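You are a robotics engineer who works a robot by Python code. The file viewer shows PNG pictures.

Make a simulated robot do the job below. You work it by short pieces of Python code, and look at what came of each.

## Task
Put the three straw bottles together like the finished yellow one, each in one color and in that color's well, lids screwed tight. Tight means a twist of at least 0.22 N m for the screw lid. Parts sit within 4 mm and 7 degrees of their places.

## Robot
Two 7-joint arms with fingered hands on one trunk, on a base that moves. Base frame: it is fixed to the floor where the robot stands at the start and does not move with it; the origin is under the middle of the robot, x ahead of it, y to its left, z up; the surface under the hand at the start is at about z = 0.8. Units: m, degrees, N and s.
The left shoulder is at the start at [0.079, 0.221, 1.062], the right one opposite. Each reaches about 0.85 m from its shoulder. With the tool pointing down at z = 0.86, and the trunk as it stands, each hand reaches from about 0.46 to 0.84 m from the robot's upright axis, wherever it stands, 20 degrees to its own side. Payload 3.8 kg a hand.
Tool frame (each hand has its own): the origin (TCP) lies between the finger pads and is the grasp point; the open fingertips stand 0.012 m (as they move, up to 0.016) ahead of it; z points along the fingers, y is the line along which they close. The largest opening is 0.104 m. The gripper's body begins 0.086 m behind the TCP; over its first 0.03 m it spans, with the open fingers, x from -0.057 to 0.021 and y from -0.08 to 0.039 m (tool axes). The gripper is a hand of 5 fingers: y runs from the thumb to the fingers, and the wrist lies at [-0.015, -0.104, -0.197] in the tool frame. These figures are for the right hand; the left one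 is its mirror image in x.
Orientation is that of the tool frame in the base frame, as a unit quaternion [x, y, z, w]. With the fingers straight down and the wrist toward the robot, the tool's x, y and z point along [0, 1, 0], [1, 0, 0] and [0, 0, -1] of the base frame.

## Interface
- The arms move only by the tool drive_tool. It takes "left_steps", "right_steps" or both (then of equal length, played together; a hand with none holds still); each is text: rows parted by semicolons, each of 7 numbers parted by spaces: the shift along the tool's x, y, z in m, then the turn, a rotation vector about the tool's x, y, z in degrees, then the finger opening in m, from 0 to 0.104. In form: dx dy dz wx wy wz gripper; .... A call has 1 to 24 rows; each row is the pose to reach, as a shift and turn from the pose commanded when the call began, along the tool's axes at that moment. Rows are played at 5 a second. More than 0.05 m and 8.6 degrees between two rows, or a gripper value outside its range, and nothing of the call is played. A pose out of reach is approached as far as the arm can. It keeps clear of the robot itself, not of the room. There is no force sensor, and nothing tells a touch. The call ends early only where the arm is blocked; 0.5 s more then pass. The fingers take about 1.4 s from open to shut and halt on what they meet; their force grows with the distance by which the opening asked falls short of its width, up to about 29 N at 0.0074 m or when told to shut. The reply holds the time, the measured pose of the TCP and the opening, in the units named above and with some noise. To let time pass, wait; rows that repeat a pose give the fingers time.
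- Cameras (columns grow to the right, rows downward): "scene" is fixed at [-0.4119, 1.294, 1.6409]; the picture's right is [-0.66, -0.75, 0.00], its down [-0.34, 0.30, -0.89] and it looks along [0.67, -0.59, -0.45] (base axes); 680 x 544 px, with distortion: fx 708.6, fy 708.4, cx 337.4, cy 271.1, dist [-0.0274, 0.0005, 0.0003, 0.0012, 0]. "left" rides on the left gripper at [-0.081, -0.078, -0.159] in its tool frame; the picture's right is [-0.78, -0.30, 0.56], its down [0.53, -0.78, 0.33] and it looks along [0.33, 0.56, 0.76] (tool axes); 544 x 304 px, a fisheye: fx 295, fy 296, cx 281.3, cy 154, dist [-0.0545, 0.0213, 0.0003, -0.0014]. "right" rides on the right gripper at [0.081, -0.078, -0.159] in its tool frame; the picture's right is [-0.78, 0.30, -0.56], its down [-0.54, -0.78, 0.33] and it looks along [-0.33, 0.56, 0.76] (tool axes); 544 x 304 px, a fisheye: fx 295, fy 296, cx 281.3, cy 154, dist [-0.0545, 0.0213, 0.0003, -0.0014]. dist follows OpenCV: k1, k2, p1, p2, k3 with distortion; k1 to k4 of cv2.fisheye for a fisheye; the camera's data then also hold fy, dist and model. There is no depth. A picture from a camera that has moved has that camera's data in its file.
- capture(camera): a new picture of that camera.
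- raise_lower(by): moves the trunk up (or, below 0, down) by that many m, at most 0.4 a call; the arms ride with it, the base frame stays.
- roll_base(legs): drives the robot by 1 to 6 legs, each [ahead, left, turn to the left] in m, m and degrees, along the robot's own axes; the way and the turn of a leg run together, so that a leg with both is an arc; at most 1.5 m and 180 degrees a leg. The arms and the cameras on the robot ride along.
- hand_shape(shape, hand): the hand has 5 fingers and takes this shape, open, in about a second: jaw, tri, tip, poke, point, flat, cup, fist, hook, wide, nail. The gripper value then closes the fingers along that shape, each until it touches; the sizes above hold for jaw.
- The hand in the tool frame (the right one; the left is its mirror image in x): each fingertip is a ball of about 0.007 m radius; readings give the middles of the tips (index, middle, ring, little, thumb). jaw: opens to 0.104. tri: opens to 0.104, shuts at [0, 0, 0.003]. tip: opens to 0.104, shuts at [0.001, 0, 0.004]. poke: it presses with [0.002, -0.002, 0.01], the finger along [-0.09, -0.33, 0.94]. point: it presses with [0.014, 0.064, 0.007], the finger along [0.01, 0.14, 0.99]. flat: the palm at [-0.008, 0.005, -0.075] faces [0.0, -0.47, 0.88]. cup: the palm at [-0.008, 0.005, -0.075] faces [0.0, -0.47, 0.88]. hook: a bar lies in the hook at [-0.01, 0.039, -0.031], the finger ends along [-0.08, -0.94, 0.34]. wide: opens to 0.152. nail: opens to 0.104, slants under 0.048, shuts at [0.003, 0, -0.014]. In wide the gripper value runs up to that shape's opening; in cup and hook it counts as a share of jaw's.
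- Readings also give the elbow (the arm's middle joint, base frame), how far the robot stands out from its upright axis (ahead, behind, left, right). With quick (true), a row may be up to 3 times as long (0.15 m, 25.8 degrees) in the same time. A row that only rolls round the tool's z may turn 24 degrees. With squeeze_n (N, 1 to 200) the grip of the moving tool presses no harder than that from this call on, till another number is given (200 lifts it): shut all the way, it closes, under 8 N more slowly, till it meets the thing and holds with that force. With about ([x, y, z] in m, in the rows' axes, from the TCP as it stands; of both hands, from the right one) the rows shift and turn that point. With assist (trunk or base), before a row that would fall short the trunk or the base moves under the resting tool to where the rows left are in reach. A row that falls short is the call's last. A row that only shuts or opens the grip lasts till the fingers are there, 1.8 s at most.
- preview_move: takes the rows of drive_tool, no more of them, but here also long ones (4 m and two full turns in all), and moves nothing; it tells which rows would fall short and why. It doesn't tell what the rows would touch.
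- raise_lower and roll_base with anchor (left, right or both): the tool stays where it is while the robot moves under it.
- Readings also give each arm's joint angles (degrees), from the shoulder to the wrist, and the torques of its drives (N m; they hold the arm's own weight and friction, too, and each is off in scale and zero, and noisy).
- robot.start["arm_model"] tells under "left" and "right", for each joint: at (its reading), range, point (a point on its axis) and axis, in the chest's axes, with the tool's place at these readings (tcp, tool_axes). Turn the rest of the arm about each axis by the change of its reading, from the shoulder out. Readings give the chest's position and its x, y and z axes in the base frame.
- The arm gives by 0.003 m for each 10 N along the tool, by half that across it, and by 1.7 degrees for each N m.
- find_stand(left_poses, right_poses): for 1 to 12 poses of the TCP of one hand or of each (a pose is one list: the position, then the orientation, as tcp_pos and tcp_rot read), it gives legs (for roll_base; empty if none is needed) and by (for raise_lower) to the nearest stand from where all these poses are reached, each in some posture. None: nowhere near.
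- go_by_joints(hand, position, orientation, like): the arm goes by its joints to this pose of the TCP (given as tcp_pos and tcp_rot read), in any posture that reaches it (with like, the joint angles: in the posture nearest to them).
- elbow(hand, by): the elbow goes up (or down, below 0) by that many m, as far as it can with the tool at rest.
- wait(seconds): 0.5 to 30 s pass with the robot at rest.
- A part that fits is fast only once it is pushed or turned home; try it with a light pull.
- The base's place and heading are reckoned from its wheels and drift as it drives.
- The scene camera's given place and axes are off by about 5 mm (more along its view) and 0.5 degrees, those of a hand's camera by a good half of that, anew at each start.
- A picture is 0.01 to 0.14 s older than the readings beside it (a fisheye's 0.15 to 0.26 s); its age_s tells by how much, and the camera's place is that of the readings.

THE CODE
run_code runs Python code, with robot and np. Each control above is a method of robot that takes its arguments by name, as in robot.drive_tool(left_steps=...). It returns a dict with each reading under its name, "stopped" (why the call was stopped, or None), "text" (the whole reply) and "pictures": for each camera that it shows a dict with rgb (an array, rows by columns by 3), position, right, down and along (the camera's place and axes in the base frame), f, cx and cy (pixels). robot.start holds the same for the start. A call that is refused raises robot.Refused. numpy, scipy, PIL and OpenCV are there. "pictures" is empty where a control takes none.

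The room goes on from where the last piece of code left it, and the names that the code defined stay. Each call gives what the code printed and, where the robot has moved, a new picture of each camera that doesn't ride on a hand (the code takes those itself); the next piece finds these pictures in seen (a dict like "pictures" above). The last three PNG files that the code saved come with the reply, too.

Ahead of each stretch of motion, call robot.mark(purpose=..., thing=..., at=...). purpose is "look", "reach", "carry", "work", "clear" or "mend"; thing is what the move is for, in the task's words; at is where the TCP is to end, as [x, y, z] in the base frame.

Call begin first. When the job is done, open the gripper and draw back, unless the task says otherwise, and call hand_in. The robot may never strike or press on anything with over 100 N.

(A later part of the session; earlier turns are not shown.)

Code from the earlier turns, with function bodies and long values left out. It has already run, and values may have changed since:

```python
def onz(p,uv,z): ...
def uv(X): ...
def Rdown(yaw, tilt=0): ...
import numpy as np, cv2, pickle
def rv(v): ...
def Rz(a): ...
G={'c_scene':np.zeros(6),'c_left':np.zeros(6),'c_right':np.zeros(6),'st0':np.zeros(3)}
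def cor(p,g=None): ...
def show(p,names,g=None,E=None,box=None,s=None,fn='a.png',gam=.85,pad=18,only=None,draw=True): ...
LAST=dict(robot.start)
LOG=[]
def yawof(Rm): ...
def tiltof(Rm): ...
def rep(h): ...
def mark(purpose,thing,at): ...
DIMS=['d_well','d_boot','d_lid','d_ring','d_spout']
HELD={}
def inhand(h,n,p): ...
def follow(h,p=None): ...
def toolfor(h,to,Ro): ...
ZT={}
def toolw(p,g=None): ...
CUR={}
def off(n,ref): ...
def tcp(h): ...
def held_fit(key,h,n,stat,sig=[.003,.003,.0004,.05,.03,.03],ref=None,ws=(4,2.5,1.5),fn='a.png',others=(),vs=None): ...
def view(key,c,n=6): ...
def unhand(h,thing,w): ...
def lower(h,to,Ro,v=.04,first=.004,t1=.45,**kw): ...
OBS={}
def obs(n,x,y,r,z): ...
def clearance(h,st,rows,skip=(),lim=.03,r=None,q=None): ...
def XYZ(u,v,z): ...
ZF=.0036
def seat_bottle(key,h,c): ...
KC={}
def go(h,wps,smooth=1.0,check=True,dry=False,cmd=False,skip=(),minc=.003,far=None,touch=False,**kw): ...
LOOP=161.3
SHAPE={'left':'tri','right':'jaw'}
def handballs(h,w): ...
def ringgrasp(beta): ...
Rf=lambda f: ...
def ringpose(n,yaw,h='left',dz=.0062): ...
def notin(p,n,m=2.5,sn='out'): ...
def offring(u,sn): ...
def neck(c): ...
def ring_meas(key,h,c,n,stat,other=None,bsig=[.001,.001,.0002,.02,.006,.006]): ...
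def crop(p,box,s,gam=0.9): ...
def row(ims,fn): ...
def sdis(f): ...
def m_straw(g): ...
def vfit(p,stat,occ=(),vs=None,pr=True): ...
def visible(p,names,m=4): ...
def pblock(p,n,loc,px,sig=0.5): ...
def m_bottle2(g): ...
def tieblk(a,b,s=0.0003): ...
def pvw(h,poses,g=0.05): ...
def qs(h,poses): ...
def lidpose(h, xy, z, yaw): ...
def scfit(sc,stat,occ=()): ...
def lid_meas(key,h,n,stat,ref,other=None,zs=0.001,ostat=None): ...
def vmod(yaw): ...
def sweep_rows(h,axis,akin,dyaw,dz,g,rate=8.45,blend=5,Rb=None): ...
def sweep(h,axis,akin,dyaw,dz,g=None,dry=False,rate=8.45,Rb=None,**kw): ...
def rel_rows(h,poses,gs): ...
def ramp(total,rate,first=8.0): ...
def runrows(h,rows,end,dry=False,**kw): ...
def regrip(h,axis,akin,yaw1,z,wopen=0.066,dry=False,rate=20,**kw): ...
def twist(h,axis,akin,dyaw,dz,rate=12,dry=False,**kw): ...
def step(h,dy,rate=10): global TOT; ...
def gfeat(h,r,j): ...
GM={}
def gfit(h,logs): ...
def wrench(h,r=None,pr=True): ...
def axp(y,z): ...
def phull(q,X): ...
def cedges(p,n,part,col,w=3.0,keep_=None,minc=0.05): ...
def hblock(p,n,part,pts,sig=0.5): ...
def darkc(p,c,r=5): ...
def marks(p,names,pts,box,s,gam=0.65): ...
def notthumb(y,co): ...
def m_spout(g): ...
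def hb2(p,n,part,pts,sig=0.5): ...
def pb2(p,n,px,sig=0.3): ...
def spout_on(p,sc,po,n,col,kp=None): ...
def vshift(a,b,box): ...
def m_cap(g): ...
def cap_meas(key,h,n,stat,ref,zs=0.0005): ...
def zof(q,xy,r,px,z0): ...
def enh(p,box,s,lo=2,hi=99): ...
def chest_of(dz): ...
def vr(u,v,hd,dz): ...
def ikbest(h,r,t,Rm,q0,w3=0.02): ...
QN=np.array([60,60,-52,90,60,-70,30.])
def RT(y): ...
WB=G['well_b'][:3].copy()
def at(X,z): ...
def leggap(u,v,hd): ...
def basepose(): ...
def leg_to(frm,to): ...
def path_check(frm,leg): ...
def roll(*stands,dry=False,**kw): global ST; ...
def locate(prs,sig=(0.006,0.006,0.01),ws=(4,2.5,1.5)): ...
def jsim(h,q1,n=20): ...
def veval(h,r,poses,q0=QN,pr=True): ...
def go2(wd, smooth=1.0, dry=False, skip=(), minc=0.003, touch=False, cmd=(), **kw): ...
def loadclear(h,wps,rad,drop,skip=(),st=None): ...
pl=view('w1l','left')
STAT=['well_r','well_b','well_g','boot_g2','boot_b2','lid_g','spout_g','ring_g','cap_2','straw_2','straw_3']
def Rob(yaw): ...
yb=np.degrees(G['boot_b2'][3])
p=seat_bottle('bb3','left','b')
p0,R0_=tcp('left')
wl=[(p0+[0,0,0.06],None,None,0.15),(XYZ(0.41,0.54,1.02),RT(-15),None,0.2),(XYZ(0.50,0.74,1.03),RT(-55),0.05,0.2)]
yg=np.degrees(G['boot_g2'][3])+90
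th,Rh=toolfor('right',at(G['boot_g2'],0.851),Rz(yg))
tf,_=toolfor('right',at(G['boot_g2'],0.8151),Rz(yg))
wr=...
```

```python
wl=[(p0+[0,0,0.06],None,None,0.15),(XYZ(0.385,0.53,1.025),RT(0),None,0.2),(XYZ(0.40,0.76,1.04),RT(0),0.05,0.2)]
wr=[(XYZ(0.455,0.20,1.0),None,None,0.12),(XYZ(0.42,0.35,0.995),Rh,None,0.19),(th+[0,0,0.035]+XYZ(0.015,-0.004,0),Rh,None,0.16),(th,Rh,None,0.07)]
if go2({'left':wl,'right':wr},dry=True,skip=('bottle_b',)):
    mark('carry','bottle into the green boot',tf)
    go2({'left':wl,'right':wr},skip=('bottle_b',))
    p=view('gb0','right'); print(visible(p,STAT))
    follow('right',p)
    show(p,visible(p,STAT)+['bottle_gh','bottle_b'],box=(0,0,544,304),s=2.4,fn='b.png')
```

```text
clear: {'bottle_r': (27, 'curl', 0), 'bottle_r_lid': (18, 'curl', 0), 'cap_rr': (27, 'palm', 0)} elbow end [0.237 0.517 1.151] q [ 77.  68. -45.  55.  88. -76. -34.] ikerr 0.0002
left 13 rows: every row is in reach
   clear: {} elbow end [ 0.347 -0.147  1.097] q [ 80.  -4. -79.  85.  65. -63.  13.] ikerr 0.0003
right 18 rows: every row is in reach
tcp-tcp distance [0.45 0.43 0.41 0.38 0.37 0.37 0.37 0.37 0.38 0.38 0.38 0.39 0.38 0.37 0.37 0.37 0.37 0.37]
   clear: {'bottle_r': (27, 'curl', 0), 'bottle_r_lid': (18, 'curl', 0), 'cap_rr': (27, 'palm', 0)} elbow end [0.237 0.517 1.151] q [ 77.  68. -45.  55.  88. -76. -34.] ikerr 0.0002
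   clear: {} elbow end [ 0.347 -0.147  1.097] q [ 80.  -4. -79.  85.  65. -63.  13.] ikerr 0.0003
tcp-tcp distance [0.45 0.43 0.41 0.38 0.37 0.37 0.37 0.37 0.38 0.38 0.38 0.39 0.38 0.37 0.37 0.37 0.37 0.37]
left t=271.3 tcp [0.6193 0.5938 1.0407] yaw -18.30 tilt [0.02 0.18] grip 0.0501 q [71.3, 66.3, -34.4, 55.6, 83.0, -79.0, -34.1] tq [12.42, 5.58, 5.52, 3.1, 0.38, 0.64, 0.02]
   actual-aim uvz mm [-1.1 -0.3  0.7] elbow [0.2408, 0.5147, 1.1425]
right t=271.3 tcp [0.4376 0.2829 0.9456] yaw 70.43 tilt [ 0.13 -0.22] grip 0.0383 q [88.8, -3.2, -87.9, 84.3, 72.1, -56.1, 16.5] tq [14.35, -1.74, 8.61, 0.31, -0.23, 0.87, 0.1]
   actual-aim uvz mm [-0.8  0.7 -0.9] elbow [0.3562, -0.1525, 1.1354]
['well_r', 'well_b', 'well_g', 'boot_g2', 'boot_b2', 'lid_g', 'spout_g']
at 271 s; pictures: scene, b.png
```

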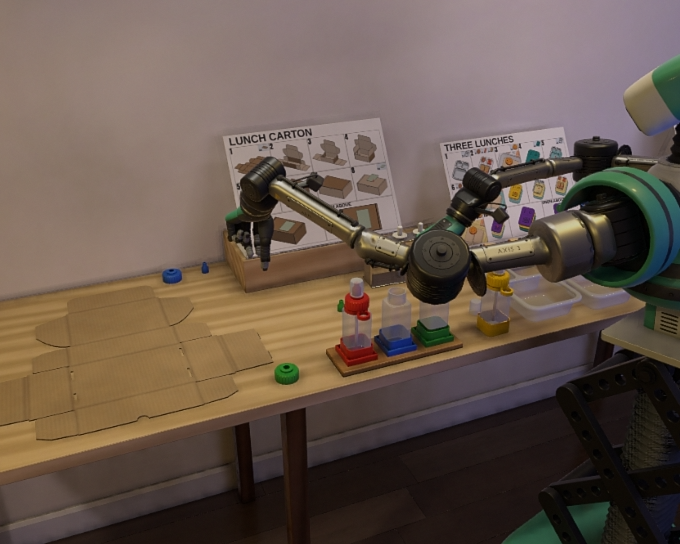

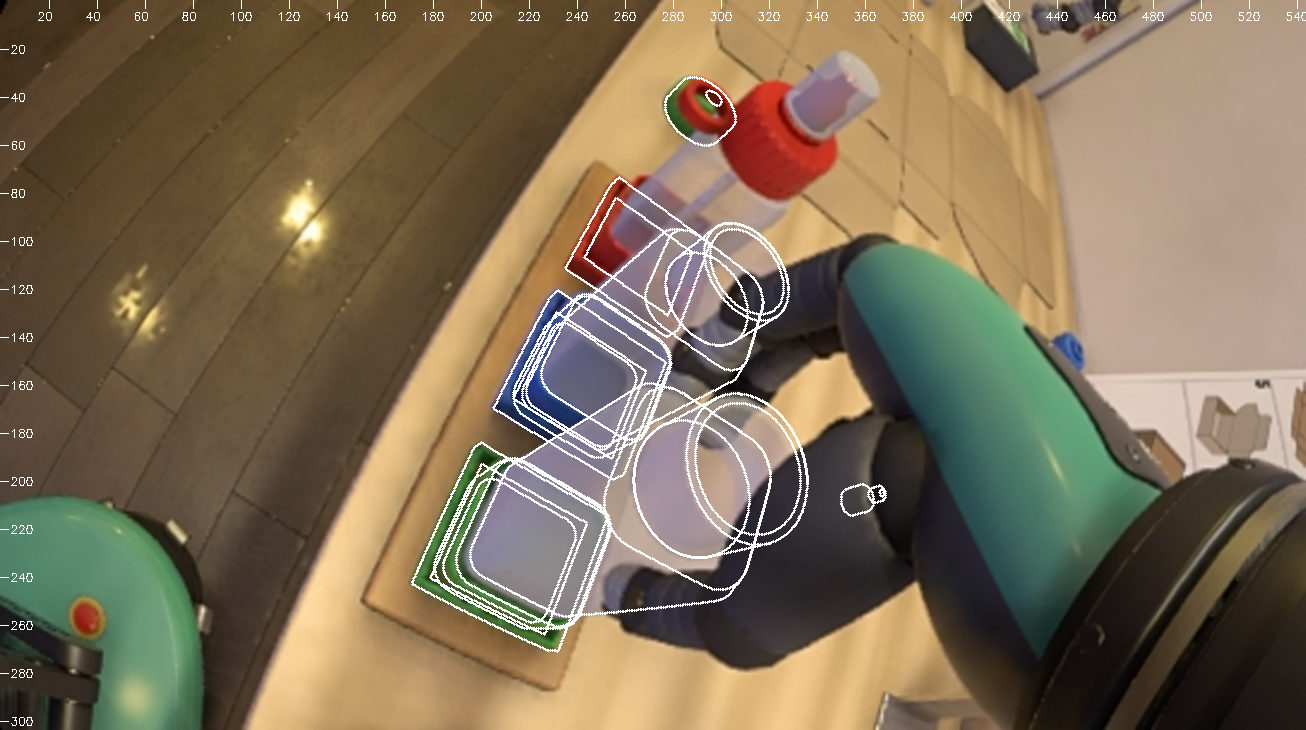

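```python
p=held_fit('gb1','right','bottle_gh',['well_g','boot_g2','well_b','boot_b2','well_r'],sig=[0.003,0.003,0.0004,0.04,0.02,0.02],ref='boot_g2',vs=(0,[0.001,0.001,0.0006,0.002,0.002,0.002]))
print(CUR); print(tcp('right')[0],toolw(p)[0])
```

```text
]), 'model': 'radial', 'age_s': 0.066, 'rgb': array([[[136, 116, 104],
        [135, 116, 104],
        [136, 117, 106],
        ...,
        [137, 125, 142],
        [137, 124, 142],
        [137, 123, 141]],

       [[137, 118, 106],
        [136, 117, 106],
        [136, 117, 106],
        ...,
        [136, 123, 141],
        [136, 122, 140],
        [137, 122, 141]],

       [[137, 117, 107],
        [137, 117, 107],
        [136, 117, 106],
        ...,
        [138, 125, 142],
        [139, 124, 142],
        [139, 123, 142]],

       ...,

       [[ 55,  47,  47],
        [ 56,  47,  47],
        [ 57,  47,  47],
        ...,
        [ 10,   8,   8],
        [  9,   8,   5],
        [ 10,   8,   4]],

       [[ 55,  47,  48],
        [ 56,  46,  47],
        [ 56,  46,  46],
        ...,
        [ 14,  12,  15],
        [ 10,   8,   8],
        [ 10,   9,   5]],

       [[ 55,  46,  48],
        [ 57,  47,  49],
        [ 56,  46,  47],
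        ...,
        [ 18,  16,  22],
        [ 14,  11,  14],
        [  9,   7,   5]]], shape=(544, 680, 3), dtype=uint8)}, 'right': {'position': array([0.3469, 0.1518, 1.2527]), 'right': array([ 0.2966, -0.7754,  0.5576]), 'down': array([-0.7771, -0.5353, -0.3311]), 'along': array([ 0.5551, -0.335 , -0.7613]), 'f': 295.0, 'cx': 281.3, 'cy': 154.0, 'fy': 296.0, 'dist': array([-0.0545,  0.0213,  0.0003, -0.0014]), 'model': 'fisheye', 'age_s': 0.204, 'rgb': array([[[  1,   0,   0],
        [  0,   0,   0],
        [ 74,  54,  25],
        ...,
        [156, 138, 136],
        [157, 138, 136],
        [157, 137, 135]],

       [[  0,   0,   0],
        [ 20,   8,   0],
        [ 97,  74,  39],
        ...,
        [157, 139, 137],
        [156, 138, 135],
        [156, 136, 134]],

       [[  0,   0,   0],
        [ 70,  53,  27],
        [184, 157, 114],
        ...,
        [155, 137, 135],
        [155, 137, 135],
        [156, 137, 135]],

       ...,

       [[ 70,  55,  38],
        [ 61,  44,  28],
        [ 77,  59,  41],
        ...,
        [ 31,  25,  15],
        [ 31,  25,  14],
        [ 30,  23,  12]],

       [[ 57,  42,  28],
        [ 74,  58,  41],
        [ 85,  67,  48],
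        ...,
        [ 31,  25,  15],
        [ 30,  25,  14],
        [ 30,  24,  13]],

       [[ 31,  17,   5],
        [ 81,  65,  49],
        [ 87,  68,  50],
        ...,
        [ 29,  23,  14],
        [ 31,  25,  15],
        [ 31,  24,  14]]], shape=(304, 544, 3), dtype=uint8)}, 'left': {'position': array([0.1836, 0.3001, 1.2459]), 'right': array([-0.296 , -0.7762, -0.5566]), 'down': array([-0.7773,  0.5344, -0.3319]), 'along': array([ 0.5551,  0.3344, -0.7616]), 'f': 295.0, 'cx': 281.3, 'cy': 154.0, 'fy': 296.0, 'dist': array([-0.0545,  0.0213,  0.0003, -0.0014]), 'model': 'fisheye', 'age_s': 0.176, 'rgb': array([[[  0,   0,   0],
        [  1,   0,   0],
        [ 39,  21,  12],
        ...,
        [218, 177, 146],
        [210, 171, 143],
        [164, 125,  99]],

       [[  0,   0,   0],
        [  4,   0,   0],
        [ 53,  31,  22],
        ...,
        [221, 178, 147],
        [217, 176, 148],
        [194, 155, 128]],

       [[  0,   0,   0],
        [ 37,  22,  15],
        [153, 125, 113],
        ...,
        [222, 179, 147],
        [221, 181, 150],
        [216, 176, 149]],

       ...,

       [[ 38,  29,  28],
        [ 37,  28,  26],
        [ 37,  28,  26],
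        ...,
        [ 58,  91,  69],
        [ 67,  90,  71],
        [ 23,  34,  18]],

       [[ 36,  28,  28],
        [ 37,  28,  27],
        [ 36,  27,  26],
        ...,
        [ 60,  90,  69],
        [ 41,  58,  41],
        [ 23,  27,  14]],

       [[  4,   0,   0],
        [ 33,  25,  25],
        [ 33,  24,  23],
        ...,
        [ 65,  92,  72],
        [ 22,  34,  19],
        [ 26,  26,  15]]], shape=(304, 544, 3), dtype=uint8)}}, 'arm_model': {'left': {'at': [100.9, 133.57, -36.43, 135.3, 123.61, -85.5, 13.16], 'range': [[-66.0, 170.0], [-23.0, 147.0], [-147.0, 147.0], [2.0, 144.0], [-164.0, 164.0], [-115.0, 115.0], [-172.0, 172.0]], 'point': [[0.0397, 0.152, 0.0002], [0.0397, 0.221, 0.0002], [-0.0196, 0.2845, -0.0112], [-0.1499, 0.4447, -0.012], [-0.0879, 0.4445, 0.0776], [0.0618, 0.3938, 0.235], [0.1046, 0.3939, 0.2004]], 'axis': [[0.0, -1.0, -0.0001], [-0.1892, -0.0001, 0.9819], [0.6767, -0.7246, 0.1303], [0.6848, 0.5546, -0.4727], [-0.6711, 0.2272, -0.7057], [-0.1426, -0.9737, -0.1779], [-0.7779, -0.0009, 0.6284]], 'slides': [False, False, False, False, False, False, False], 'tcp': [0.2111, 0.379, 0.0691], 'tool_axes': [[-0.0005, 1.0, 0.0008], [0.97, 0.0003, 0.2431], [0.2431, 0.0009, -0.97]]}, 'right': {'at': [134.89, 14.21, -78.22, 103.19, -93.53, 101.31, -92.01], 'range': [[-66.0, 170.0], [-23.0, 147.0], [-147.0, 147.0], [2.0, 144.0], [-164.0, 164.0], [-115.0, 115.0], [-172.0, 172.0]], 'point': [[0.0397, -0.1522, 0.0002], [0.0397, -0.2212, 0.0002], [0.0999, -0.2427, 0.0601], [0.2411, -0.2648, 0.2093], [0.2472, -0.1627, 0.2469], [0.218, 0.0559, 0.2803], [0.2607, 0.0559, 0.2457]], 'axis': [[0.0, -1.0, -0.0001], [0.7058, 0.0001, -0.7084], [0.6867, -0.2455, 0.6842], [-0.7265, -0.198, 0.6581], [-0.1313, 0.9799, 0.15], [-0.6285, 0.0347, -0.777], [0.7775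, 0.0004, -0.6289]], 'slides': [False, False, False, False, False, False, False], 'tcp': [0.3671, 0.071, 0.1143], 'tool_axes': [[-0.0005, 1.0, 0.0], [0.9702, 0.0004, 0.2424], [0.2424, 0.0001, -0.9702]]}}, "left joints allow a turn about the tool's z of": [20.0, -140.0], 'stopped in leg 1': "the robot was blocked (the scanner: something stands in the base's way); the commanded pose is now the measured one", "right joints allow a turn about the tool's z of": [80.0, -60.0]}, 'key': 'gb1', 'raw': {'position': array([0.3393, 0.2288, 1.1042]), 'right': array([0.8299, 0.0173, 0.5577]), 'down': array([ 0.2392, -0.914 , -0.3276]), 'along': array([ 0.504 ,  0.4052, -0.7627])}, 'Rn': array([[ 0.8289,  0.0159,  0.5591],
       [ 0.239 , -0.9138, -0.3283],
       [ 0.5057,  0.4058, -0.7613]]), 'vk': 'v_gb1', 'hm': array([[False, False, False, ..., False, False, False],
       [False, False, False, ..., False, False, False],
       [False, False, False, ..., False, False, False],
       ...,
       [False, False, False, ...,  True,  True,  True],
       [False, False, False, ...,  True,  True,  True],
       [False, False, False, ..., False, False, False]], shape=(304, 544)), 'imf': array([[[ -0.2222,   0.    ,   0.    ],
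        [ -0.1111,   0.    ,   0.    ],
        [ -0.2716,  -0.1358,   0.    ],
        ...,
        [154.142 , 129.8272, 110.    ],
        [153.8889, 129.8889, 110.    ],
        [153.7778, 129.8889, 110.    ]],

       [[ -0.1111,   0.    ,   0.    ],
        [  0.    ,   0.    ,   0.    ],
        [ -0.1852,  -0.1667,   0.    ],
        ...,
        [154.2592, 129.9444, 110.    ],
        [154.    , 130.    , 110.    ],
        [153.8889, 130.    , 110.    ]],

       [[  0.179 ,   0.0123,   0.    ],
        [  0.2593,   0.    ,   0.    ],
        [ -0.0309,  -0.2335,   0.0556],
        ...,
        [154.5916, 130.2767, 110.0381],
        [154.3148, 130.3148, 110.0555],
        [154.2037, 130.3148, 110.0617]],

       ...,

       [[  6.7119,   5.9506,   4.8848],
        [  8.3519,   7.6667,   6.4074],
        [ 13.2061,  12.7922,  10.9849],
        ...,
        [ 19.3933,  14.9794,  13.1547],
        [ 19.3148,  14.6296,  13.3704],
        [ 19.2798,  14.5185,  13.4527]],

       [[  1.8889,   0.7778,   0.    ],
        [  4.    ,   3.    ,   2.    ],
        [ 10.2037,   9.5741,   7.9444],
        ...,
        [ 19.3148,  14.6852,  13.0556],
        [ 19.    ,  14.    ,  13.    ],
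        [ 18.8889,  13.7778,  13.    ]],

       [[  0.1605,  -1.0741,  -1.7284],
        [  2.4444,   1.3333,   0.4444],
        [  9.144 ,   8.4383,   6.8848],
        ...,
        [ 19.2798,  14.5741,  13.0267],
        [ 18.8889,  13.7778,  12.8889],
        [ 18.7531,  13.5185,  12.8642]]], shape=(912, 1632, 3), dtype=float32)}}
[0.439  0.2829 0.9456] [0.439  0.2829 0.9456]
at 271 s; pictures: a.png
```

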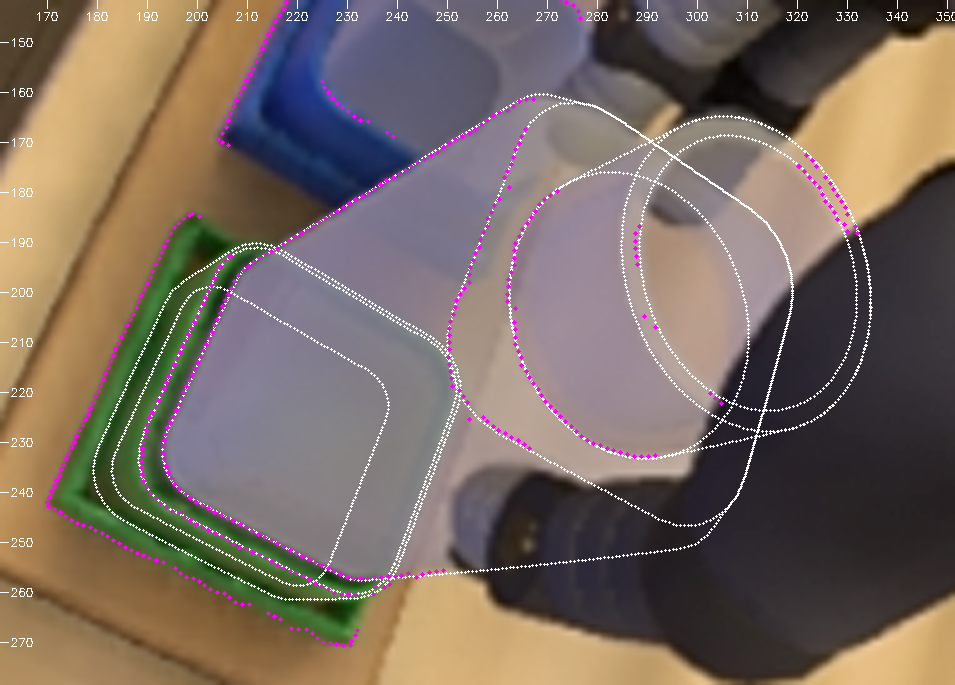

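```python
off('bottle_gh','boot_g2'); print(HELD['right'][1], G['v_gb1'])
# gravity model for the right arm from its free-air readings so far
sdis(gfit); sdis(wrench)
print(type(LOG),len(LOG), type(GM), GM.keys() if isinstance(GM,dict) else '')
```

```text
bottle_gh off boot_g2 (u,v,z) mm [-0.9 -1.1 37.4] yaw -0.49 tilt [-0.53  0.64]
[ 0.0007 -0.0032  0.0958] [ 0.0011  0.0002 -0.0001  0.0004 -0.0011  0.0002]
<class 'list'> 115 <class 'dict'> dict_keys(['left'])
at 271 s; pictures: none, as the robot has not moved
```

```python
tq0=np.array(LAST['right_joint torques'])
lower('right',at(G['boot_g2'],G['zb'][0]+ZF-0.0012),Rz(yg),v=0.05,touch=True)
print(np.array(LAST['right_joint torques'])-tq0)
STAT=['well_r','well_b','well_g','boot_g2','boot_b2']
p=seat_bottle('gb2','right','g')
inhand('right','bottle_g',p)
```

```text
clear: {'bottle_b': (18, 'finger', 8), 'bottle_b_neck': (10, 'finger', 8)} elbow end [ 0.352 -0.152  1.114] q [ 84.  -3. -89.  84.  68. -54.  16.] ikerr 0.0001
right t=273.2 tcp [0.4375 0.2828 0.9123] yaw 71.01 tilt [0.84 0.65] grip 0.0384 q [85.4, -2.7, -90.2, 84.2, 68.6, -52.6, 16.2] tq [12.75, -1.99, 6.59, 0.15, -0.17, 0.36, -0.01]
   actual-aim uvz mm [-1.5 -0.6  1.6] deg [0.33 0.1  0.12] | actual-cmd [-0.7  0.3  1.1] [ 0.23 -0.06 -0.03] elbow [0.3529, -0.153, 1.1169]
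[-1.6  -0.25 -2.02 -0.16  0.06 -0.51 -0.11]
med res 0.196 n 258
v_gb2 [0.8 0.5 0.3] [-0.03 -0.1  -0.02] sd [0.3 0.3 0.3] [0.05 0.05 0.05]
boot_g2 [0.4385 0.2809 0.8124] [-19.16   0.     0.  ] moved [-0.3  0.4  0. ] sd [0.67 0.57 0.  ] [0.56 0.   0.  ]
med res 0.152 n 175
bottle_g [0.4388 0.2815 0.8157] [-19.19  -0.04   0.07] moved [0.3 0.6 0.2] sd [0.38 0.36 0.35] [0.63 0.18 0.18]
bottle_g off boot_g2 (u,v,z) mm [0.1 0.7 3.2] yaw -0.03 tilt [-0.04  0.07]
in hand bottle_g [ 0.0002 -0.0034  0.097 ] yaw -90.17 axis [-0.69  1.04]
at 273 s; pictures: scene, a.png
```

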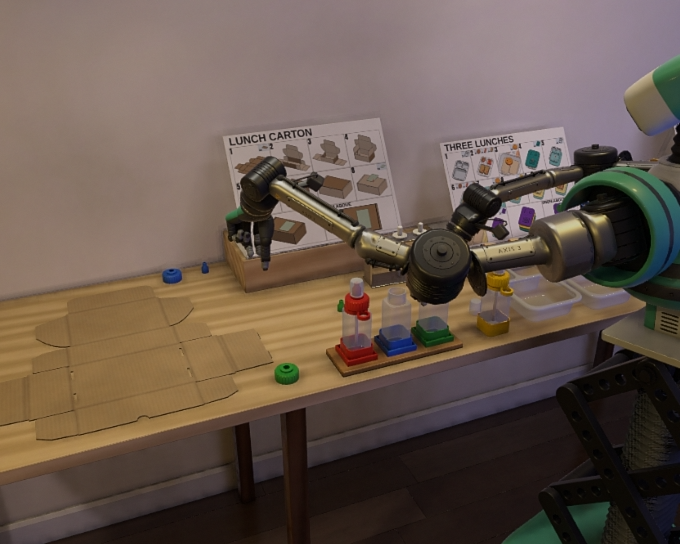

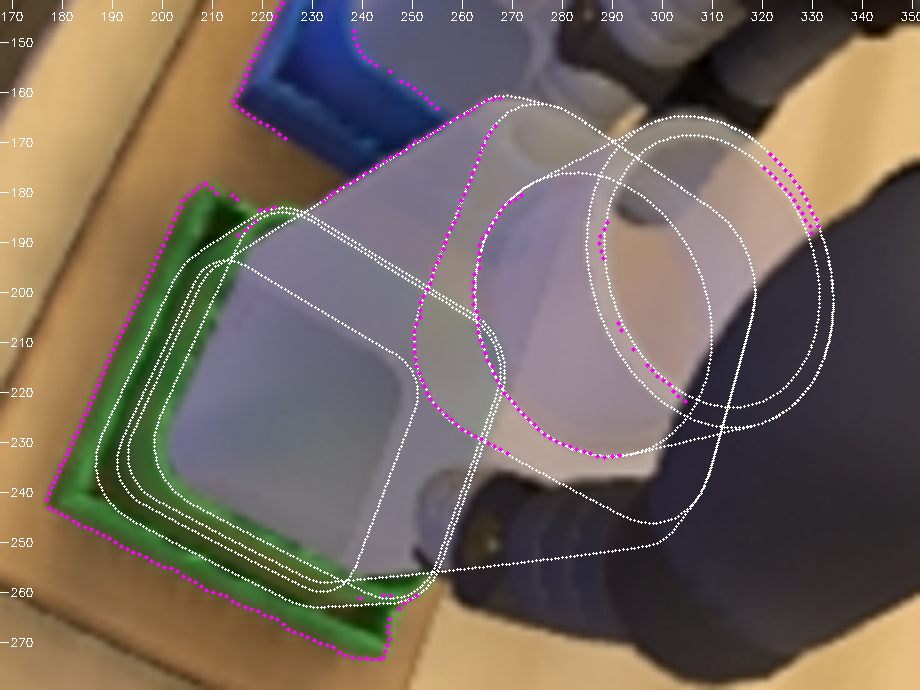

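```python
unhand('right','bottle in the green boot',0.058); HELD.pop('right',None); KC.pop('right',None); rep('right')
obs('bottle_g',*G['bottle_g'][:2],0.025,0.92); obs('bottle_g_neck',*G['bottle_g'][:2],0.019,0.944)
print(sdis(m_straw)); print(G['straw_2'],G['straw_3'],[ (k,G[k]) for k in G if k.startswith('d_st') or k.startswith('straw_r')])
print(sdis(neck)); print(neck('b'),neck('g'))
print(sdis(pblock))
```

```text
right t=274.7 tcp [0.4393 0.2827 0.9115] yaw 70.92 tilt [0.86 0.66] grip 0.0586 q [85.3, -2.7, -90.3, 84.1, 68.5, -52.5, 16.2] tq [14.77, -2.17, 8.56, 1.13, -0.16, 0.81, 0.04]
g #'d_straw' [] UNPACK_SEQUENCE:6 STORE_FAST_STORE_FAST:rd, hd STORE_FAST_STORE_FAST:rs, hs STORE_FAST_STORE_FAST:rt, ln #'disk' cyl LOAD_FAST_LOAD_FAST:rd, hd UNARY_NEGATIVE: #0 call3 BUILD_LIST:1 #0 BUILD_TUPLE:3 #'top' circ O rd #0 call3 BUILD_LIST:1 #0 BUILD_TUPLE:3 #'stub' cyl rs #0 hs call3 BUILD_LIST:1 #0 BUILD_TUPLE:3 #'tube' cyl LOAD_FAST_LOAD_FAST:rt, ln UNARY_NEGATIVE: #-0.006 call3 BUILD_LIST:1 #0 BUILD_TUPLE:3 BUILD_LIST:4 RETURN_VALUE:
[0.6968 0.122  0.92   0.     0.     0.    ] [0.6777 0.0689 0.9199 0.     0.     0.    ] [('d_straw', array([0.0182, 0.002 , 0.0059, 0.0222, 0.0033, 0.113 ])), ('straw_rh', array([ 0.4965,  0.4503,  0.946 ,  0.5259, -0.0055, -0.0072])), ('straw_r', array([0.4966, 0.4515, 0.947 , 0.5259, 0.    , 0.    ]))]
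opose G #'bottle_' c op+ [] call1 UNPACK_SEQUENCE:2 STORE_FAST_STORE_FAST:Rm, t LOAD_FAST_LOAD_FAST:t, Rm #None #None BUILD_SLICE:2 #2 BUILD_TUPLE:2 [] G #'d_bottle' [] #4 [] op* op+ RETURN_VALUE:
[0.4676 0.3657 0.9443] [0.439  0.2816 0.9442]
MAKE_CELL:p MAKE_CELL:n MAKE_CELL:loc MAKE_CELL:px MAKE_CELL:sig loc n p px sig BUILD_TUPLE:5 #<code object f at 0x7f5a71b3e8d0, file "code91", line 2> MAKE_FUNCTION: SET_FUNCTION_ATTRIBUTE:closure ->f f n BUILD_LIST:1 #0 BUILD_TUPLE:3 RETURN_VALUE: COPY_FREE_VARS:5 opose g n [] call1 UNPACK_SEQUENCE:2 STORE_FAST_STORE_FAST:Ro, to pj cor p g call2 LOAD_FAST_LOAD_FAST:to, Ro np .array|self loc call1 op@ op+ #None [] call2 #0 [] np .array|self px call1 op- sig op/ RETURN_VALUE:
at 275 s; pictures: scene
```

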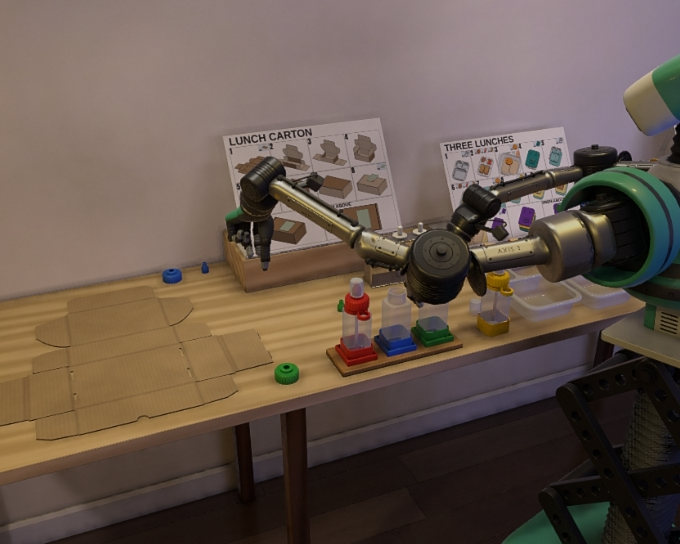

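```python
print(sdis(veval)[:900]); print(QN)
S2=G['straw_2'][:3]; S3=G['straw_3'][:3]
for st_ in [(-0.12,0.68,-12),(-0.08,0.66,-14),(-0.06,0.70,-18)]:
    r_=vr(*st_,0); print('stand',st_,'leg gap',leggap(*st_))
    veval('right',r_,[('ring-90',at(WB,0.915)-XYZ(0.0278,0,0),RT(-90)),('straw0',at(S2,0.9345),RT(-10)),('straw0up',at(S2,1.06),RT(-10)),('blue up',at(WB,1.087),RT(0)),('blue',at(WB,0.957),RT(0))])
```

```text
BUILD_LIST:0 ->out poses GET_ITER: FOR_ITER:to L5 UNPACK_SEQUENCE:3 STORE_FAST_STORE_FAST:nm, t ->Rm ikbest LOAD_FAST_LOAD_FAST:h, r LOAD_FAST_LOAD_FAST:t, Rm q0 call5 UNPACK_SEQUENCE:2 STORE_FAST_STORE_FAST:q, e out .append|self LOAD_FAST_LOAD_FAST:nm, q e BUILD_TUPLE:3 call1 POP_TOP: pr TO_BOOL: POP_JUMP_IF_TRUE:to L2 JUMP_BACKWARD:to L1 print #'  ' LOAD_FAST_LOAD_FAST:h, nm q .round|self #0 call1 .astype|self int call1 e #1.5 COMPARE_OP:bool(>) POP_JUMP_IF_FALSE:to L3 #'ERR %.0f' e op% JUMP_FORWARD:to L4 #'' call5 POP_TOP: JUMP_BACKWARD:to L1 END_FOR: POP_TOP: out RETURN_VALUE:
[ 60.  60. -52.  90.  60. -70.  30.]
stand (-0.12, 0.68, -12) leg gap 0.1688713396155408
   right ring-90 [ 132   22 -109  110   99 -110  158] 
   right straw0 [103   8 -52  25  48 -67  10] 
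   right straw0up [119   3 -64  11  63 -69   5] ERR 14
   right blue up [ 107   38  -52  115   75 -107   55] 
   right blue [  84   43  -52  128   58 -100   57] 
stand (-0.08, 0.66, -14) leg gap 0.1247562240582302
   right ring-90 [ 133   18 -107  115  104 -109  164] 
   right straw0 [ 95  17 -52  52  46 -76  22] 
   right straw0up [112   9 -52  33  50 -81  14] 
   right blue up [ 111   37  -55  120   80 -107   63] 
   right blue [  84   39  -52  134   58 -105   62] 
stand (-0.06, 0.7, -18) leg gap 0.10153568309182773
   right ring-90 [ 133   22 -106  119  101 -109  161] 
   right straw0 [ 95  16 -52  50  48 -74  17] 
   right straw0up [113   7 -52  29  53 -80   9] 
   right blue up [ 109   40  -52  122   81 -106   57] 
   right blue [  85   45  -52  135   63 -100   58]
at 275 s; pictures: none, as the robot has not moved
```

```python
print(sdis(handballs)); print(sdis(clearance)); print(sdis(ringgrasp)); print(sdis(ringpose)); print(uv(G['ring_g'][:3]),np.degrees(G['ring_g'][3]))
```

```text
_hb LOAD_FAST_LOAD_FAST:h, w call2 STORE_FAST_LOAD_FAST:B, h #'left' COMPARE_OP:bool(==) POP_JUMP_IF_FALSE:to L1 #1 JUMP_FORWARD:to L2 #-1 ->s_ SHAPE h [] #('tip', 'nail') CONTAINS_OP:0 POP_JUMP_IF_FALSE:to L13 enumerate B call1 GET_ITER: LOAD_FAST_AND_CLEAR:i LOAD_FAST_AND_CLEAR:b SWAP:3 BUILD_LIST:0 SWAP:2 GET_ITER: FOR_ITER:to L9 UNPACK_SEQUENCE:2 STORE_FAST_STORE_FAST:i, b #8 i SWAP:2 COPY:2 COMPARE_OP:bool(<=) POP_JUMP_IF_FALSE:to L7 #16 COMPARE_OP:bool(<) POP_JUMP_IF_FALSE:to L6 JUMP_BACKWARD:to L4 JUMP_FORWARD:to L8 POP_TOP: b LIST_APPEND:2 JUMP_BACKWARD:to L4 END_FOR: POP_TOP: L10::B ->i ->b np .linspace|self #0 #1 #4 call3 GET_ITER: L11::to L12 STORE_FAST_LOAD_FAST:f, B #'curl' np .array|self BUILD_LIST:0 #(0.009, 0.034, -0.035) LIST_EXTEND:1 call1 #1 f op- op* np .array|self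 BUILD_LIST:0 #(0.008, 0.027, -0.085) LIST_EXTEND:1 call1 f op* op+ s_ #1 #1 BUILD_LIST:3 op* #0.011 BUILD_TUPLE:3 #'curl' np .array|self BUILD_LIST:0 #(0.009, 0.034, -0.035) LIST_EXTEND:1 call1 #1 f op- op* np .array|self BUILD_LIST:0 #(0.009, -0.005, -0.052) LIST_EXTEND:1 call1 f op* op+ s_ #1 #1 BUILD_LIST:3 op* #0.009 BUILD_TUPLE:3 BUILD_LIST:2 op+= ->B JUMP_BACKWARD:to L11 L12::END_FOR POP_TOP: L13::B RETURN_VALUE: L14::2 POP_TOP: SWAP:3 ->b ->i RERAISE:0
MAKE_CELL:n np .vstack|self np .r_ np .zeros|self #6 call1 rows #(0, 6) [] BUILD_TUPLE:2 [] rows BUILD_LIST:2 call1 STORE_FAST_LOAD_FAST:rr, rr GET_ITER: LOAD_FAST_AND_CLEAR:x SWAP:2 BUILD_LIST:0 SWAP:2 GET_ITER: FOR_ITER:to L3 STORE_FAST_LOAD_FAST:x, st #0 [] st #1 [] x #None #3 BINARY_SLICE: op@ op+ st #1 [] rv np .radians|self x #3 #6 BINARY_SLICE: call1 call1 op@ BUILD_TUPLE:2 LIST_APPEND:2 JUMP_BACKWARD:to L2 END_FOR: POP_TOP: ->poses ->x iksim LOAD_FAST_LOAD_FAST:h, poses LOAD_FAST_LOAD_FAST:r, q call4 ->sim stT ST G call2 UNPACK_SEQUENCE:2 STORE_FAST_STORE_FAST:A, tt BUILD_MAP:0 ->res enumerate zip LOAD_FAST_LOAD_FAST:poses, sim call2 call1 GET_ITER: EXTENDED_ARG:2 FOR_ITER:to L34 UNPACK_SEQUENCE:2 ->i UNPACK_SEQUENCE:2 UNPACK_SEQUENCE:2 ->t ->Rm UNPACK_SEQUENCE:3 ->q ->pt ->err pt A .T op@ tt op+ ->pt handballs LOAD_FAST_LOAD_FAST:h, rr i #6 BUILD_TUPLE:2 [] #0.001 COMPARE_OP:bool(>) POP_JUMP_IF_FALSE:to L6 max LOAD_FAST_LOAD_FAST:rr, i #6 BUILD_TUPLE:2 [] #0.005 call2 JUMP_FORWARD:to L7 LAST h #'_grip_width' op+ [] #0.006 op+ call2 GET_ITER: LOAD_FAST_AND_CLEAR:n LOAD_FAST_AND_CLEAR:c LOAD_FAST_AND_CLEAR:r_ SWAP:4 BUILD_LIST:0 SWAP:2 GET_ITER: FOR_ITER:to L10 UNPACK_SEQUENCE:3 ->n ->c ->r_ n t Rm c op@ op+ r_ BUILD_TUPLE:3 LIST_APPEND:2 JUMP_BACKWARD:to L9 L10::END_FOR POP_TOP: L11::B ->c ->n ->r_ B np .linspace|self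 #0 #1 #10 call3 GET_ITER: LOAD_FAST_AND_CLEAR:f SWAP:2 L12::0 SWAP:2 GET_ITER: L13::to L14 ->f #'forearm' pt #3 [] pt #5 [] pt #3 [] op- f op* op+ #0.036 BUILD_TUPLE:3 LIST_APPEND:2 JUMP_BACKWARD:to L13 L14::END_FOR POP_TOP: L15::2 ->f #'elbow' pt #3 [] #0.072 BUILD_TUPLE:3 BUILD_LIST:1 op+ np .linspace|self #0 #1 #6 call3 GET_ITER: LOAD_FAST_AND_CLEAR:f SWAP:2 L16::0 SWAP:2 GET_ITER: L17::to L18 ->f #'upper' pt #1 [] pt #3 [] pt #1 [] op- f op* op+ #0.05 BUILD_TUPLE:3 LIST_APPEND:2 JUMP_BACKWARD:to L17 L18::END_FOR POP_TOP: L19::2 ->f op+ op+= ->B np .array|self B GET_ITER: LOAD_FAST_AND_CLEAR:b SWAP:2 L20::0 SWAP:2 GET_ITER: L21::to L22 ->b b #1 [] LIST_APPEND:2 JUMP_BACKWARD:to L21 L22::END_FOR POP_TOP: L23::2 ->b call1 ->C np .array|self B GET_ITER: LOAD_FAST_AND_CLEAR:b SWAP:2 L24::0 SWAP:2 GET_ITER: L25::to L26 ->b b #2 [] LIST_APPEND:2 JUMP_BACKWARD:to L25 L26::END_FOR POP_TOP: L27::2 ->b call1 ->rad OBS .items|self call0 GET_ITER: L28::1 FOR_ITER:to L33 UNPACK_SEQUENCE:2 STORE_DEREF:n UNPACK_SEQUENCE:4 ->x ->y ->r_ ->z any n BUILD_TUPLE:1 #<code object <genexpr> at 0x7f5a71f6d350, file "<string>", line 9> MAKE_FUNCTION: SET_FUNCTION_ATTRIBUTE:closure skip GET_ITER: call0 call1 TO_BOOL: POP_JUMP_IF_FALSE:to L29 JUMP_BACKWARD:to L28 L29::C x y #0 BUILD_LIST:3 op- ->D n SQ CONTAINS_OP:0 POP_JUMP_IF_FALSE:to L30 np .hypot|self np .maximum|self abs D Ut op@ call1 r_ op- #0.008 op+ #0 call2 np .maximum|self abs D Vt op@ call1 r_ op- #0.008 op+ #0 call2 call2 #0.008 op- JUMP_FORWARD:to L31 L30::np .hypot|self D #None #None BUILD_SLICE:2 #0 BUILD_TUPLE:2 [] D #None #None BUILD_SLICE:2 #1 BUILD_TUPLE:2 [] call2 r_ op- L31::dh np .hypot|self np .maximum|self dh #0 call2 np .maximum|self C #None #None BUILD_SLICE:2 #2 BUILD_TUPLE:2 [] z op- #0 call2 call2 rad op- ->d d .argmin|self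 call0 ->j n res CONTAINS_OP:1 POP_JUMP_IF_TRUE:to L32 d j [] res n [] #0 [] COMPARE_OP:bool(<) POP_JUMP_IF_TRUE:to L32 EXTENDED_ARG:1 JUMP_BACKWARD:to L28 L32::d j [] B j [] #0 [] i BUILD_TUPLE:3 res n STORE_SUBSCR: EXTENDED_ARG:1 JUMP_BACKWARD:to L28 L33::END_FOR POP_TOP: EXTENDED_ARG:2 JUMP_BACKWARD:to L5 L34::END_FOR POP_TOP: print #'   clear:' res .items|self call0 GET_ITER: LOAD_FAST_AND_CLEAR:n LOAD_FAST_AND_CLEAR:v SWAP:3 L35::0 SWAP:2 GET_ITER: L36::to L39 UNPACK_SEQUENCE:2 ->n ->v v #0 [] lim COMPARE_OP:bool(<) L37::to L38 JUMP_BACKWARD:to L36 L38::n round v #0 [] #1000.0 op* call1 v #1 [] v #2 [] BUILD_TUPLE:3 MAP_ADD:2 JUMP_BACKWARD:to L36 L39::END_FOR POP_TOP: L40::3 ->v ->n #'elbow end' sim #-1 [] #1 [] #3 [] .round|self #3 call1 #'q' sim #-1 [] #0 [] .round|self #0 call1 #'ikerr %.4f' max #<code object <genexpr> at 0x7f5a71f8bd30, file "<string>", line 13> MAKE_FUNCTION: sim GET_ITER: call0 call1 op% call7 POP_TOP: min res .values|self call0 GET_ITER: LOAD_FAST_AND_CLEAR:v SWAP:2 L41::0 SWAP:2 GET_ITER: L42::to L43 ->v v #0 [] LIST_APPEND:2 JUMP_BACKWARD:to L42 L43::END_FOR POP_TOP: L44::2 ->v #1 BUILD_LIST:1 op+ call1 sim #-1 [] #0 [] BUILD_TUPLE:2 RETURN_VALUE: L45::2 POP_TOP: SWAP:2 ->x RERAISE:0 L46::2 POP_TOP: SWAP:4 ->r_ ->c ->n RERAISE:0 L47::2 POP_TOP: SWAP:2 ->f RERAISE:0 L48::2 POP_TOP: SWAP:2 ->f RERAISE:0 L49::2 POP_TOP: SWAP:2 ->b RERAISE:0 L50::2 POP_TOP: SWAP:2 ->b RERAISE:0 L51::2 POP_TOP: SWAP:3 ->v ->n RERAISE:0 L52::2 POP_TOP: SWAP:2 ->v RERAISE:0 COPY_FREE_VARS:1 RETURN_GENERATOR: POP_TOP: .0 GET_ITER: FOR_ITER:to L3 ->s n .startswith|self s call1 YIELD_VALUE:0 POP_TOP: JUMP_BACKWARD:to L2 END_FOR: POP_TOP: RETURN_CONST:None CALL_INTRINSIC_1:INTRINSIC_STOPITERATION_ERROR RERAISE:1 RETURN_GENERATOR: POP_TOP: .0 GET_ITER: FOR_ITER:to L3 STORE_FAST_LOAD_FAST:s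, s #2 [] YIELD_VALUE:0 POP_TOP: JUMP_BACKWARD:to L2 END_FOR: POP_TOP: RETURN_CONST:None CALL_INTRINSIC_1:INTRINSIC_STOPITERATION_ERROR RERAISE:1
ex UNARY_NEGATIVE: ->y np .cross|self ex ez call2 STORE_FAST_LOAD_FAST:z0, z0 np .sign|self z0 #2 [] call1 UNARY_NEGATIVE: op*= ->z0 np .cos|self np .radians|self beta call1 call1 z0 op* np .sin|self np .radians|self beta call1 call1 ez op* op+ ->z np .c_ np .cross|self LOAD_FAST_LOAD_FAST:y, z call2 LOAD_FAST_LOAD_FAST:y, z BUILD_TUPLE:3 [] ->Rm cen ex #0.0239 op* #2 op/ op+ STORE_FAST_LOAD_FAST:mid, mid Rm np .array|self BUILD_LIST:0 #(-0.003, -0.001, 0.0035) LIST_EXTEND:1 call1 op@ op- Rm BUILD_TUPLE:2 RETURN_VALUE:
Rdown yaw call1 rv np .radians|self #-1.5 call1 #0 #0 BUILD_LIST:3 call1 op@ ->Rm G n [] #None #3 BINARY_SLICE: #0 #0 dz BUILD_LIST:3 op+ Rm np .array|self h #'left' COMPARE_OP:bool(==) POP_JUMP_IF_FALSE:to L1 #0.0003 JUMP_FORWARD:to L2 #-0.0003 #-0.003 #0.0034 BUILD_LIST:3 call1 op@ op- Rm BUILD_TUPLE:2 RETURN_VALUE:
[0.5193 0.3122 0.8002] -21.875256869180102
at 275 s; pictures: none, as the robot has not moved
```

```python
def posecl(h,t,Rm,w,shape=None,skip=(),lim=0.03,obsd=None):
    old=SHAPE[h]; SHAPE[h]=shape or old
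    B=handballs(h,w); SHAPE[h]=old
    C=np.array([t+Rm@b[1] for b in B]); rad=np.array([b[2] for b in B]); res={}
    for n,(x,y,r_,z) in (obsd or OBS).items():
        if any(n.startswith(s) for s in skip): continue
        dh=np.hypot(C[:,0]-x,C[:,1]-y)-r_
        d=np.hypot(np.maximum(dh,0),np.maximum(C[:,2]-z,0))-rad; j=d.argmin()
        kk=n.rstrip('0123456789') if n.startswith(('box','card','wall','lunch','rack')) else n
        if d[j]<lim and d[j]*1e3<res.get(kk,(99,))[0]: res[kk]=(int(round(d[j]*1e3)),B[j][0])
    return res
SHAPE['left']='nail'; 
for b in handballs('left',0.042): print(b[0],np.round(b[1],3),b[2],end=' | ')
SHAPE['left']='tri'; print()
ly=np.degrees(G['ring_g'][3]); ld=np.array([np.cos(G['ring_g'][3]),np.sin(G['ring_g'][3]),0])
tr=at(G['ring_g'][:3]+0.0278*ld,ZT-0.0072) if np.isscalar(ZT) else None
print(ZT,tr)
for y_ in (ly-90,ly+90): 
    for h in ('left','right'): print(h,round(y_),posecl(h,tr,Rdown(y_),0.042,'nail'))
print([(k,np.round(uv(np.array([v[0],v[1],0]))[:2],3),v[2:]) for k,v in OBS.items() if k.startswith('rack')])
```

```text
finger [-0.008  0.032 -0.008] 0.008 | finger [-0.009  0.038 -0.019] 0.008666666666666666 | finger [-0.011  0.044 -0.029] 0.009333333333333332 | finger [-0.012  0.05  -0.04 ] 0.01 | finger [-0.012  0.05  -0.04 ] 0.01 | finger [-0.012  0.043 -0.055] 0.010666666666666668 | finger [-0.011  0.035 -0.07 ] 0.011333333333333334 | finger [-0.011  0.028 -0.085] 0.012 | curl [ 0.027  0.032 -0.037] 0.01 | curl [ 0.027  0.03  -0.053] 0.011000000000000001 | curl [ 0.027  0.027 -0.069] 0.012 | curl [ 0.027  0.025 -0.085] 0.013 | curl [ 0.027  0.032 -0.037] 0.009 | curl [ 0.026  0.019 -0.043] 0.008666666666666666 | curl [ 0.024  0.006 -0.05 ] 0.008333333333333333 | curl [ 0.023 -0.007 -0.056] 0.008 | curl [ 0.044  0.032 -0.037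] 0.01 | curl [ 0.044  0.03  -0.053] 0.011000000000000001 | curl [ 0.044  0.027 -0.069] 0.012 | curl [ 0.044  0.025 -0.085] 0.013 | curl [ 0.044  0.032 -0.037] 0.009 | curl [ 0.043  0.019 -0.043] 0.008666666666666666 | curl [ 0.041  0.006 -0.05 ] 0.008333333333333333 | curl [ 0.04  -0.007 -0.056] 0.008 | thumb [ 0.    -0.031 -0.008] 0.009 | thumb [ 0.    -0.034 -0.022] 0.011333333333333334 | thumb [ 0.    -0.037 -0.036] 0.013666666666666667 | thumb [ 0.   -0.04 -0.05] 0.016 | thumb [ 0.   -0.04 -0.05] 0.016 | thumb [ 0.001 -0.04  -0.063] 0.018333333333333333 | thumb [ 0.001 -0.04  -0.077] 0.020666666666666667 | thumb [ 0.002 -0.04  -0.09 ] 0.023 | palm [ 0.     0.018 -0.095] 0.021 | palm [ 0.    -0.007 -0.102] 0.021333333333333336 | palm [ 0.    -0.033 -0.108] 0.021666666666666667 | palm [ 0.    -0.058 -0.115] 0.022 | palm [ 0.036  0.018 -0.095] 0.021 | palm [ 0.036 -0.007 -0.102] 0.021333333333333336 | palm [ 0.036 -0.033 -0.108] 0.021666666666666667 | palm [ 0.036 -0.058 -0.115] 0.022 | wrist [ 0.015 -0.05  -0.13 ] 0.04 | wrist [ 0.015 -0.068 -0.152] 0.041 | wrist [ 0.015 -0.086 -0.175] 0.041999999999999996 | wrist [ 0.015 -0.104 -0.197] 0.043 | cam [ 0.    -0.085 -0.165] 0.009 | cam [-0.025 -0.084 -0.166] 0.009 | cam [-0.05  -0.084 -0.167] 0.009 | cam [-0.075 -0.083 -0.168] 0.009 | cam [-0.085 -0.084 -0.168] 0.022 | curl [ 0.009  0.034 -0.035] 0.011 | curl [ 0.009  0.034 -0.035] 0.009 | curl [ 0.009  0.032 -0.052] 0.011 | curl [ 0.009  0.021 -0.041] 0.009 | curl [ 0.008  0.029 -0.068] 0.011 | curl [ 0.009  0.008 -0.046] 0.009 | curl [ 0.008  0.027 -0.085] 0.011 | curl [ 0.009 -0.005 -0.052] 0.009 | 
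{'well_r': 'zb', 'well_b': 'zb', 'well_g': 'zb', 'boot_r': 'zt', 'boot_g': 'zt', 'boot_b': 'zt', 'lid_r': 'zt', 'lid_g': 'zt', 'ring_r': 'zt', 'ring_g': 'zt', 'spout_r': 'zt', 'spout_g': 'zt', 'boot_g2': 'zb', 'bottle_1': 'zt', 'boot_r2': 'zb', 'boot_b2': 'zb', 'cap_1': 'zt', 'cap_2': 'zt', 'ring_r2': 'zt', 'bottle_2': 'zt', 'bottle_3': 'zt', 'lid_b': 'zt', 'spout_b': 'zt'} None
Traceback (most recent call last):
  File "code201", line 19, in <module>
    for h in ('left','right'): print(h,round(y_),posecl(h,tr,Rdown(y_),0.042,'nail'))
                                                 ~~~~~~^^^^^^^^^^^^^^^^^^^^^^^^^^^^^
  File "code201", line 4, in posecl
    C=np.array([t+Rm@b[1] for b in B]); rad=np.array([b[2] for b in B]); res={}
                ~^~~~~~~~
TypeError: unsupported operand type(s) for +: 'NoneType' and 'float'
at 275 s; pictures: none, as the robot has not moved
```

```python
ZTAB=0.8002
tr=at(G['ring_g'][:3]+0.0278*ld,ZTAB-0.0072)
print(uv(tr))
for y_ in (ly-90,ly-100,ly-110,ly-80,ly+90): 
    for h in ('left','right'): print(h,round(y_),posecl(h,tr,Rdown(y_),0.042,'nail'))
print([(k,np.round(uv(np.array([v[0],v[1],0]))[:2],3),v[2:]) for k,v in OBS.items() if k.startswith('rack')])
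# measure the rack's real front edge from the picture taken on arrival
q=cor(pl)
for nm,px,z in [('base front-left',(338.5,131.5),0.802),('base front-right',(435.5,74.5),0.802),('top front-left',(298.5,89),0.918),('top front-right',(418,17.5),0.918),('top back-left',(288.5,69),0.918)]:
    print(nm,uv(onz(q,np.array(px),z)))
```

```text
[0.5471 0.3106 0.793 ]
left -112 {'straw_2': (10, 'palm'), 'straw_3': (12, 'curl'), 'rack': (-12, 'palm')}
right -112 {'rack': (19, 'cam')}
left -122 {'straw_2': (5, 'palm'), 'straw_3': (16, 'palm'), 'rack': (-21, 'palm')}
right -122 {'straw_2': (21, 'cam'), 'rack': (12, 'wrist')}
left -132 {'straw_2': (-5, 'palm'), 'straw_3': (16, 'palm'), 'rack': (-25, 'wrist')}
right -132 {'straw_2': (17, 'cam'), 'rack': (2, 'wrist')}
left -102 {'straw_2': (15, 'palm'), 'straw_3': (9, 'curl'), 'rack': (-11, 'curl')}
right -102 {'rack': (19, 'cam')}
left 68 {'rack': (23, 'finger')}
right 68 {'straw_2': (11, 'curl'), 'straw_3': (12, 'palm'), 'rack': (-10, 'palm')}
[('rack0', array([0.623, 0.27 ]), (0.028, 0.92)), ('rack1', array([0.623, 0.297]), (0.028, 0.92)), ('rack2', array([0.623, 0.324]), (0.028, 0.92)), ('rack3', array([0.623, 0.351]), (0.028, 0.92)), ('rack4', array([0.623, 0.378]), (0.028, 0.92)), ('rack5', array([0.623, 0.405]), (0.028, 0.92))]
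base front-left [0.5991 0.4217 0.802 ]
base front-right [0.5869 0.2549 0.802 ]
top front-left [0.6021 0.4192 0.918 ]
top front-right [0.5886 0.2563 0.918 ]
top back-left [0.6405 0.4186 0.918 ]
at 275 s; pictures: none, as the robot has not moved
```

```python
for i in range(6): OBS.pop('rack%d'%i)
for i,s in enumerate(np.linspace(0,1,12)):
    a=np.array([0.5886,0.2563])*(1-s)+np.array([0.6021,0.4192])*s+np.array([0.0195,0])+np.array([0,0.015])*(1-2*s)
    x=XYZ(a[0],a[1],0); obs('rack%d'%i,x[0],x[1],0.0205,0.92)
def nailpose(h,cen,loopyaw,tilt,side=-1,zb=None,al=0.0278):
    # side=-1: yaw=loop-90 ; tilt>0 leans the hand toward the ring centre
    d=np.array([np.cos(np.radians(loopyaw)),np.sin(np.radians(loopyaw)),0])
    R0=Rdown(loopyaw+90*side); zb=cen[2] if zb is None else zb
    t0=at(np.array(cen[:3])+al*d,zb-0.0072)
    piv=t0+np.array([0,0,0.013])      # about the nails' middle
    Q=rv(np.cross([0,0,1],-d)*np.radians(tilt))
    return piv+Q@(t0-piv),Q@R0
for tl in (0,10,15,20,25):
    t,Rm=nailpose('left',G['ring_g'][:3],ly,tl)
    t2,Rm2=nailpose('left',at(G['bottle_g'],0.9215),LOOP+5,tl)
    print(tl,posecl('left',t,Rm,0.042,'nail'),posecl('left',t2,Rm2,0.02,'nail',skip=('boot','well')))
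    veval('left',LAST,[('pick',t,Rm),('pick up',t+[0,0,0.15],Rm),('hover',t2+[0,0,0.04],Rm2),('place',t2,Rm2)])
print('other side')
t,Rm=nailpose('left',G['ring_g'][:3],ly,0,side=1); t2,Rm2=nailpose('left',at(G['bottle_g'],0.9215),LOOP+5,0,side=1)
print(posecl('left',t,Rm,0.042,'nail'),posecl('left',t2,Rm2,0.02,'nail',skip=('boot','well')))
veval('left',LAST,[('pick',t,Rm),('pick up',t+[0,0,0.15],Rm),('hover',t2+[0,0,0.04],Rm2),('place',t2,Rm2)])
```

```text
0 {'straw_2': (10, 'palm'), 'straw_3': (12, 'curl'), 'rack': (-13, 'palm')} {'bottle_b': (30, 'finger'), 'bottle_b_neck': (21, 'finger'), 'bottle_g': (-4, 'finger'), 'bottle_g_neck': (2, 'finger')}
   left pick [ 68  11 -52  32  86 -86 -98] 
   left pick up [ 76  20 -52  51  92 -96 -81] 
   left hover [ 112   60 -111  135   73 -112  151] 
   left place [  99   60 -106  134   65 -112  152] 
10 {'straw_2': (27, 'palm'), 'straw_3': (20, 'curl'), 'rack': (-6, 'curl')} {'bottle_b': (28, 'finger'), 'bottle_b_neck': (18, 'finger'), 'bottle_g': (-3, 'finger'), 'bottle_g_neck': (3, 'finger')}
   left pick [ 61  21 -52  52  88 -78 -96] 
   left pick up [ 75  29 -57  65  98 -85 -82] 
   left hover [ 117   54 -117  128   83 -112  146] 
   left place [ 106   55 -112  127   75 -112  147] 
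15 {'straw_3': (23, 'curl'), 'rack': (-3, 'curl')} {'bottle_b': (26, 'finger'), 'bottle_b_neck': (17, 'finger'), 'bottle_g': (-3, 'finger'), 'bottle_g_neck': (3, 'finger')}
   left pick [ 61  26 -58  59  94 -70 -97] 
   left pick up [ 73  33 -58  71  99 -80 -83] 
   left hover [ 119   51 -119  124   87 -112  143] 
   left place [ 109   52 -115  123   80 -112  144] 
20 {'straw_3': (26, 'curl'), 'rack': (0, 'curl')} {'bottle_b': (25, 'finger'), 'bottle_b_neck': (16, 'finger'), 'bottle_g': (-3, 'finger'), 'bottle_g_neck': (3, 'finger')}
   left pick [ 57  29 -55  64  92 -67 -98] 
   left pick up [ 74  37 -61  76 101 -73 -84] 
   left hover [ 121   48 -122  121   91 -112  139] 
   left place [ 111   49 -118  120   84 -112  141] 
25 {'straw_3': (29, 'curl'), 'rack': (3, 'curl')} {'bottle_b': (23, 'finger'), 'bottle_b_neck': (15, 'finger'), 'bottle_g': (-2, 'finger'), 'bottle_g_neck': (3, 'thumb')}
   left pick [  54   31  -52   69   90  -63 -100] 
   left pick up [ 71  39 -59  81  99 -69 -86] 
   left hover [ 122   45 -125  117   95 -111  136] 
   left place [ 113   46 -121  116   89 -111  138] 
other side
{'rack': (19, 'wrist')} {'bottle_g': (1, 'thumb'), 'bottle_g_neck': (5, 'curl')}
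   left pick [  63    8  -67   62   20 -105  115] 
   left pick up [  93   16  -90   73   57 -110  124] 
   left hover [ 56  82 -52 116 120 -78 -72] 
   left place [ 50  81 -52 115 117 -74 -75]
at 275 s; pictures: none, as the robot has not moved
```

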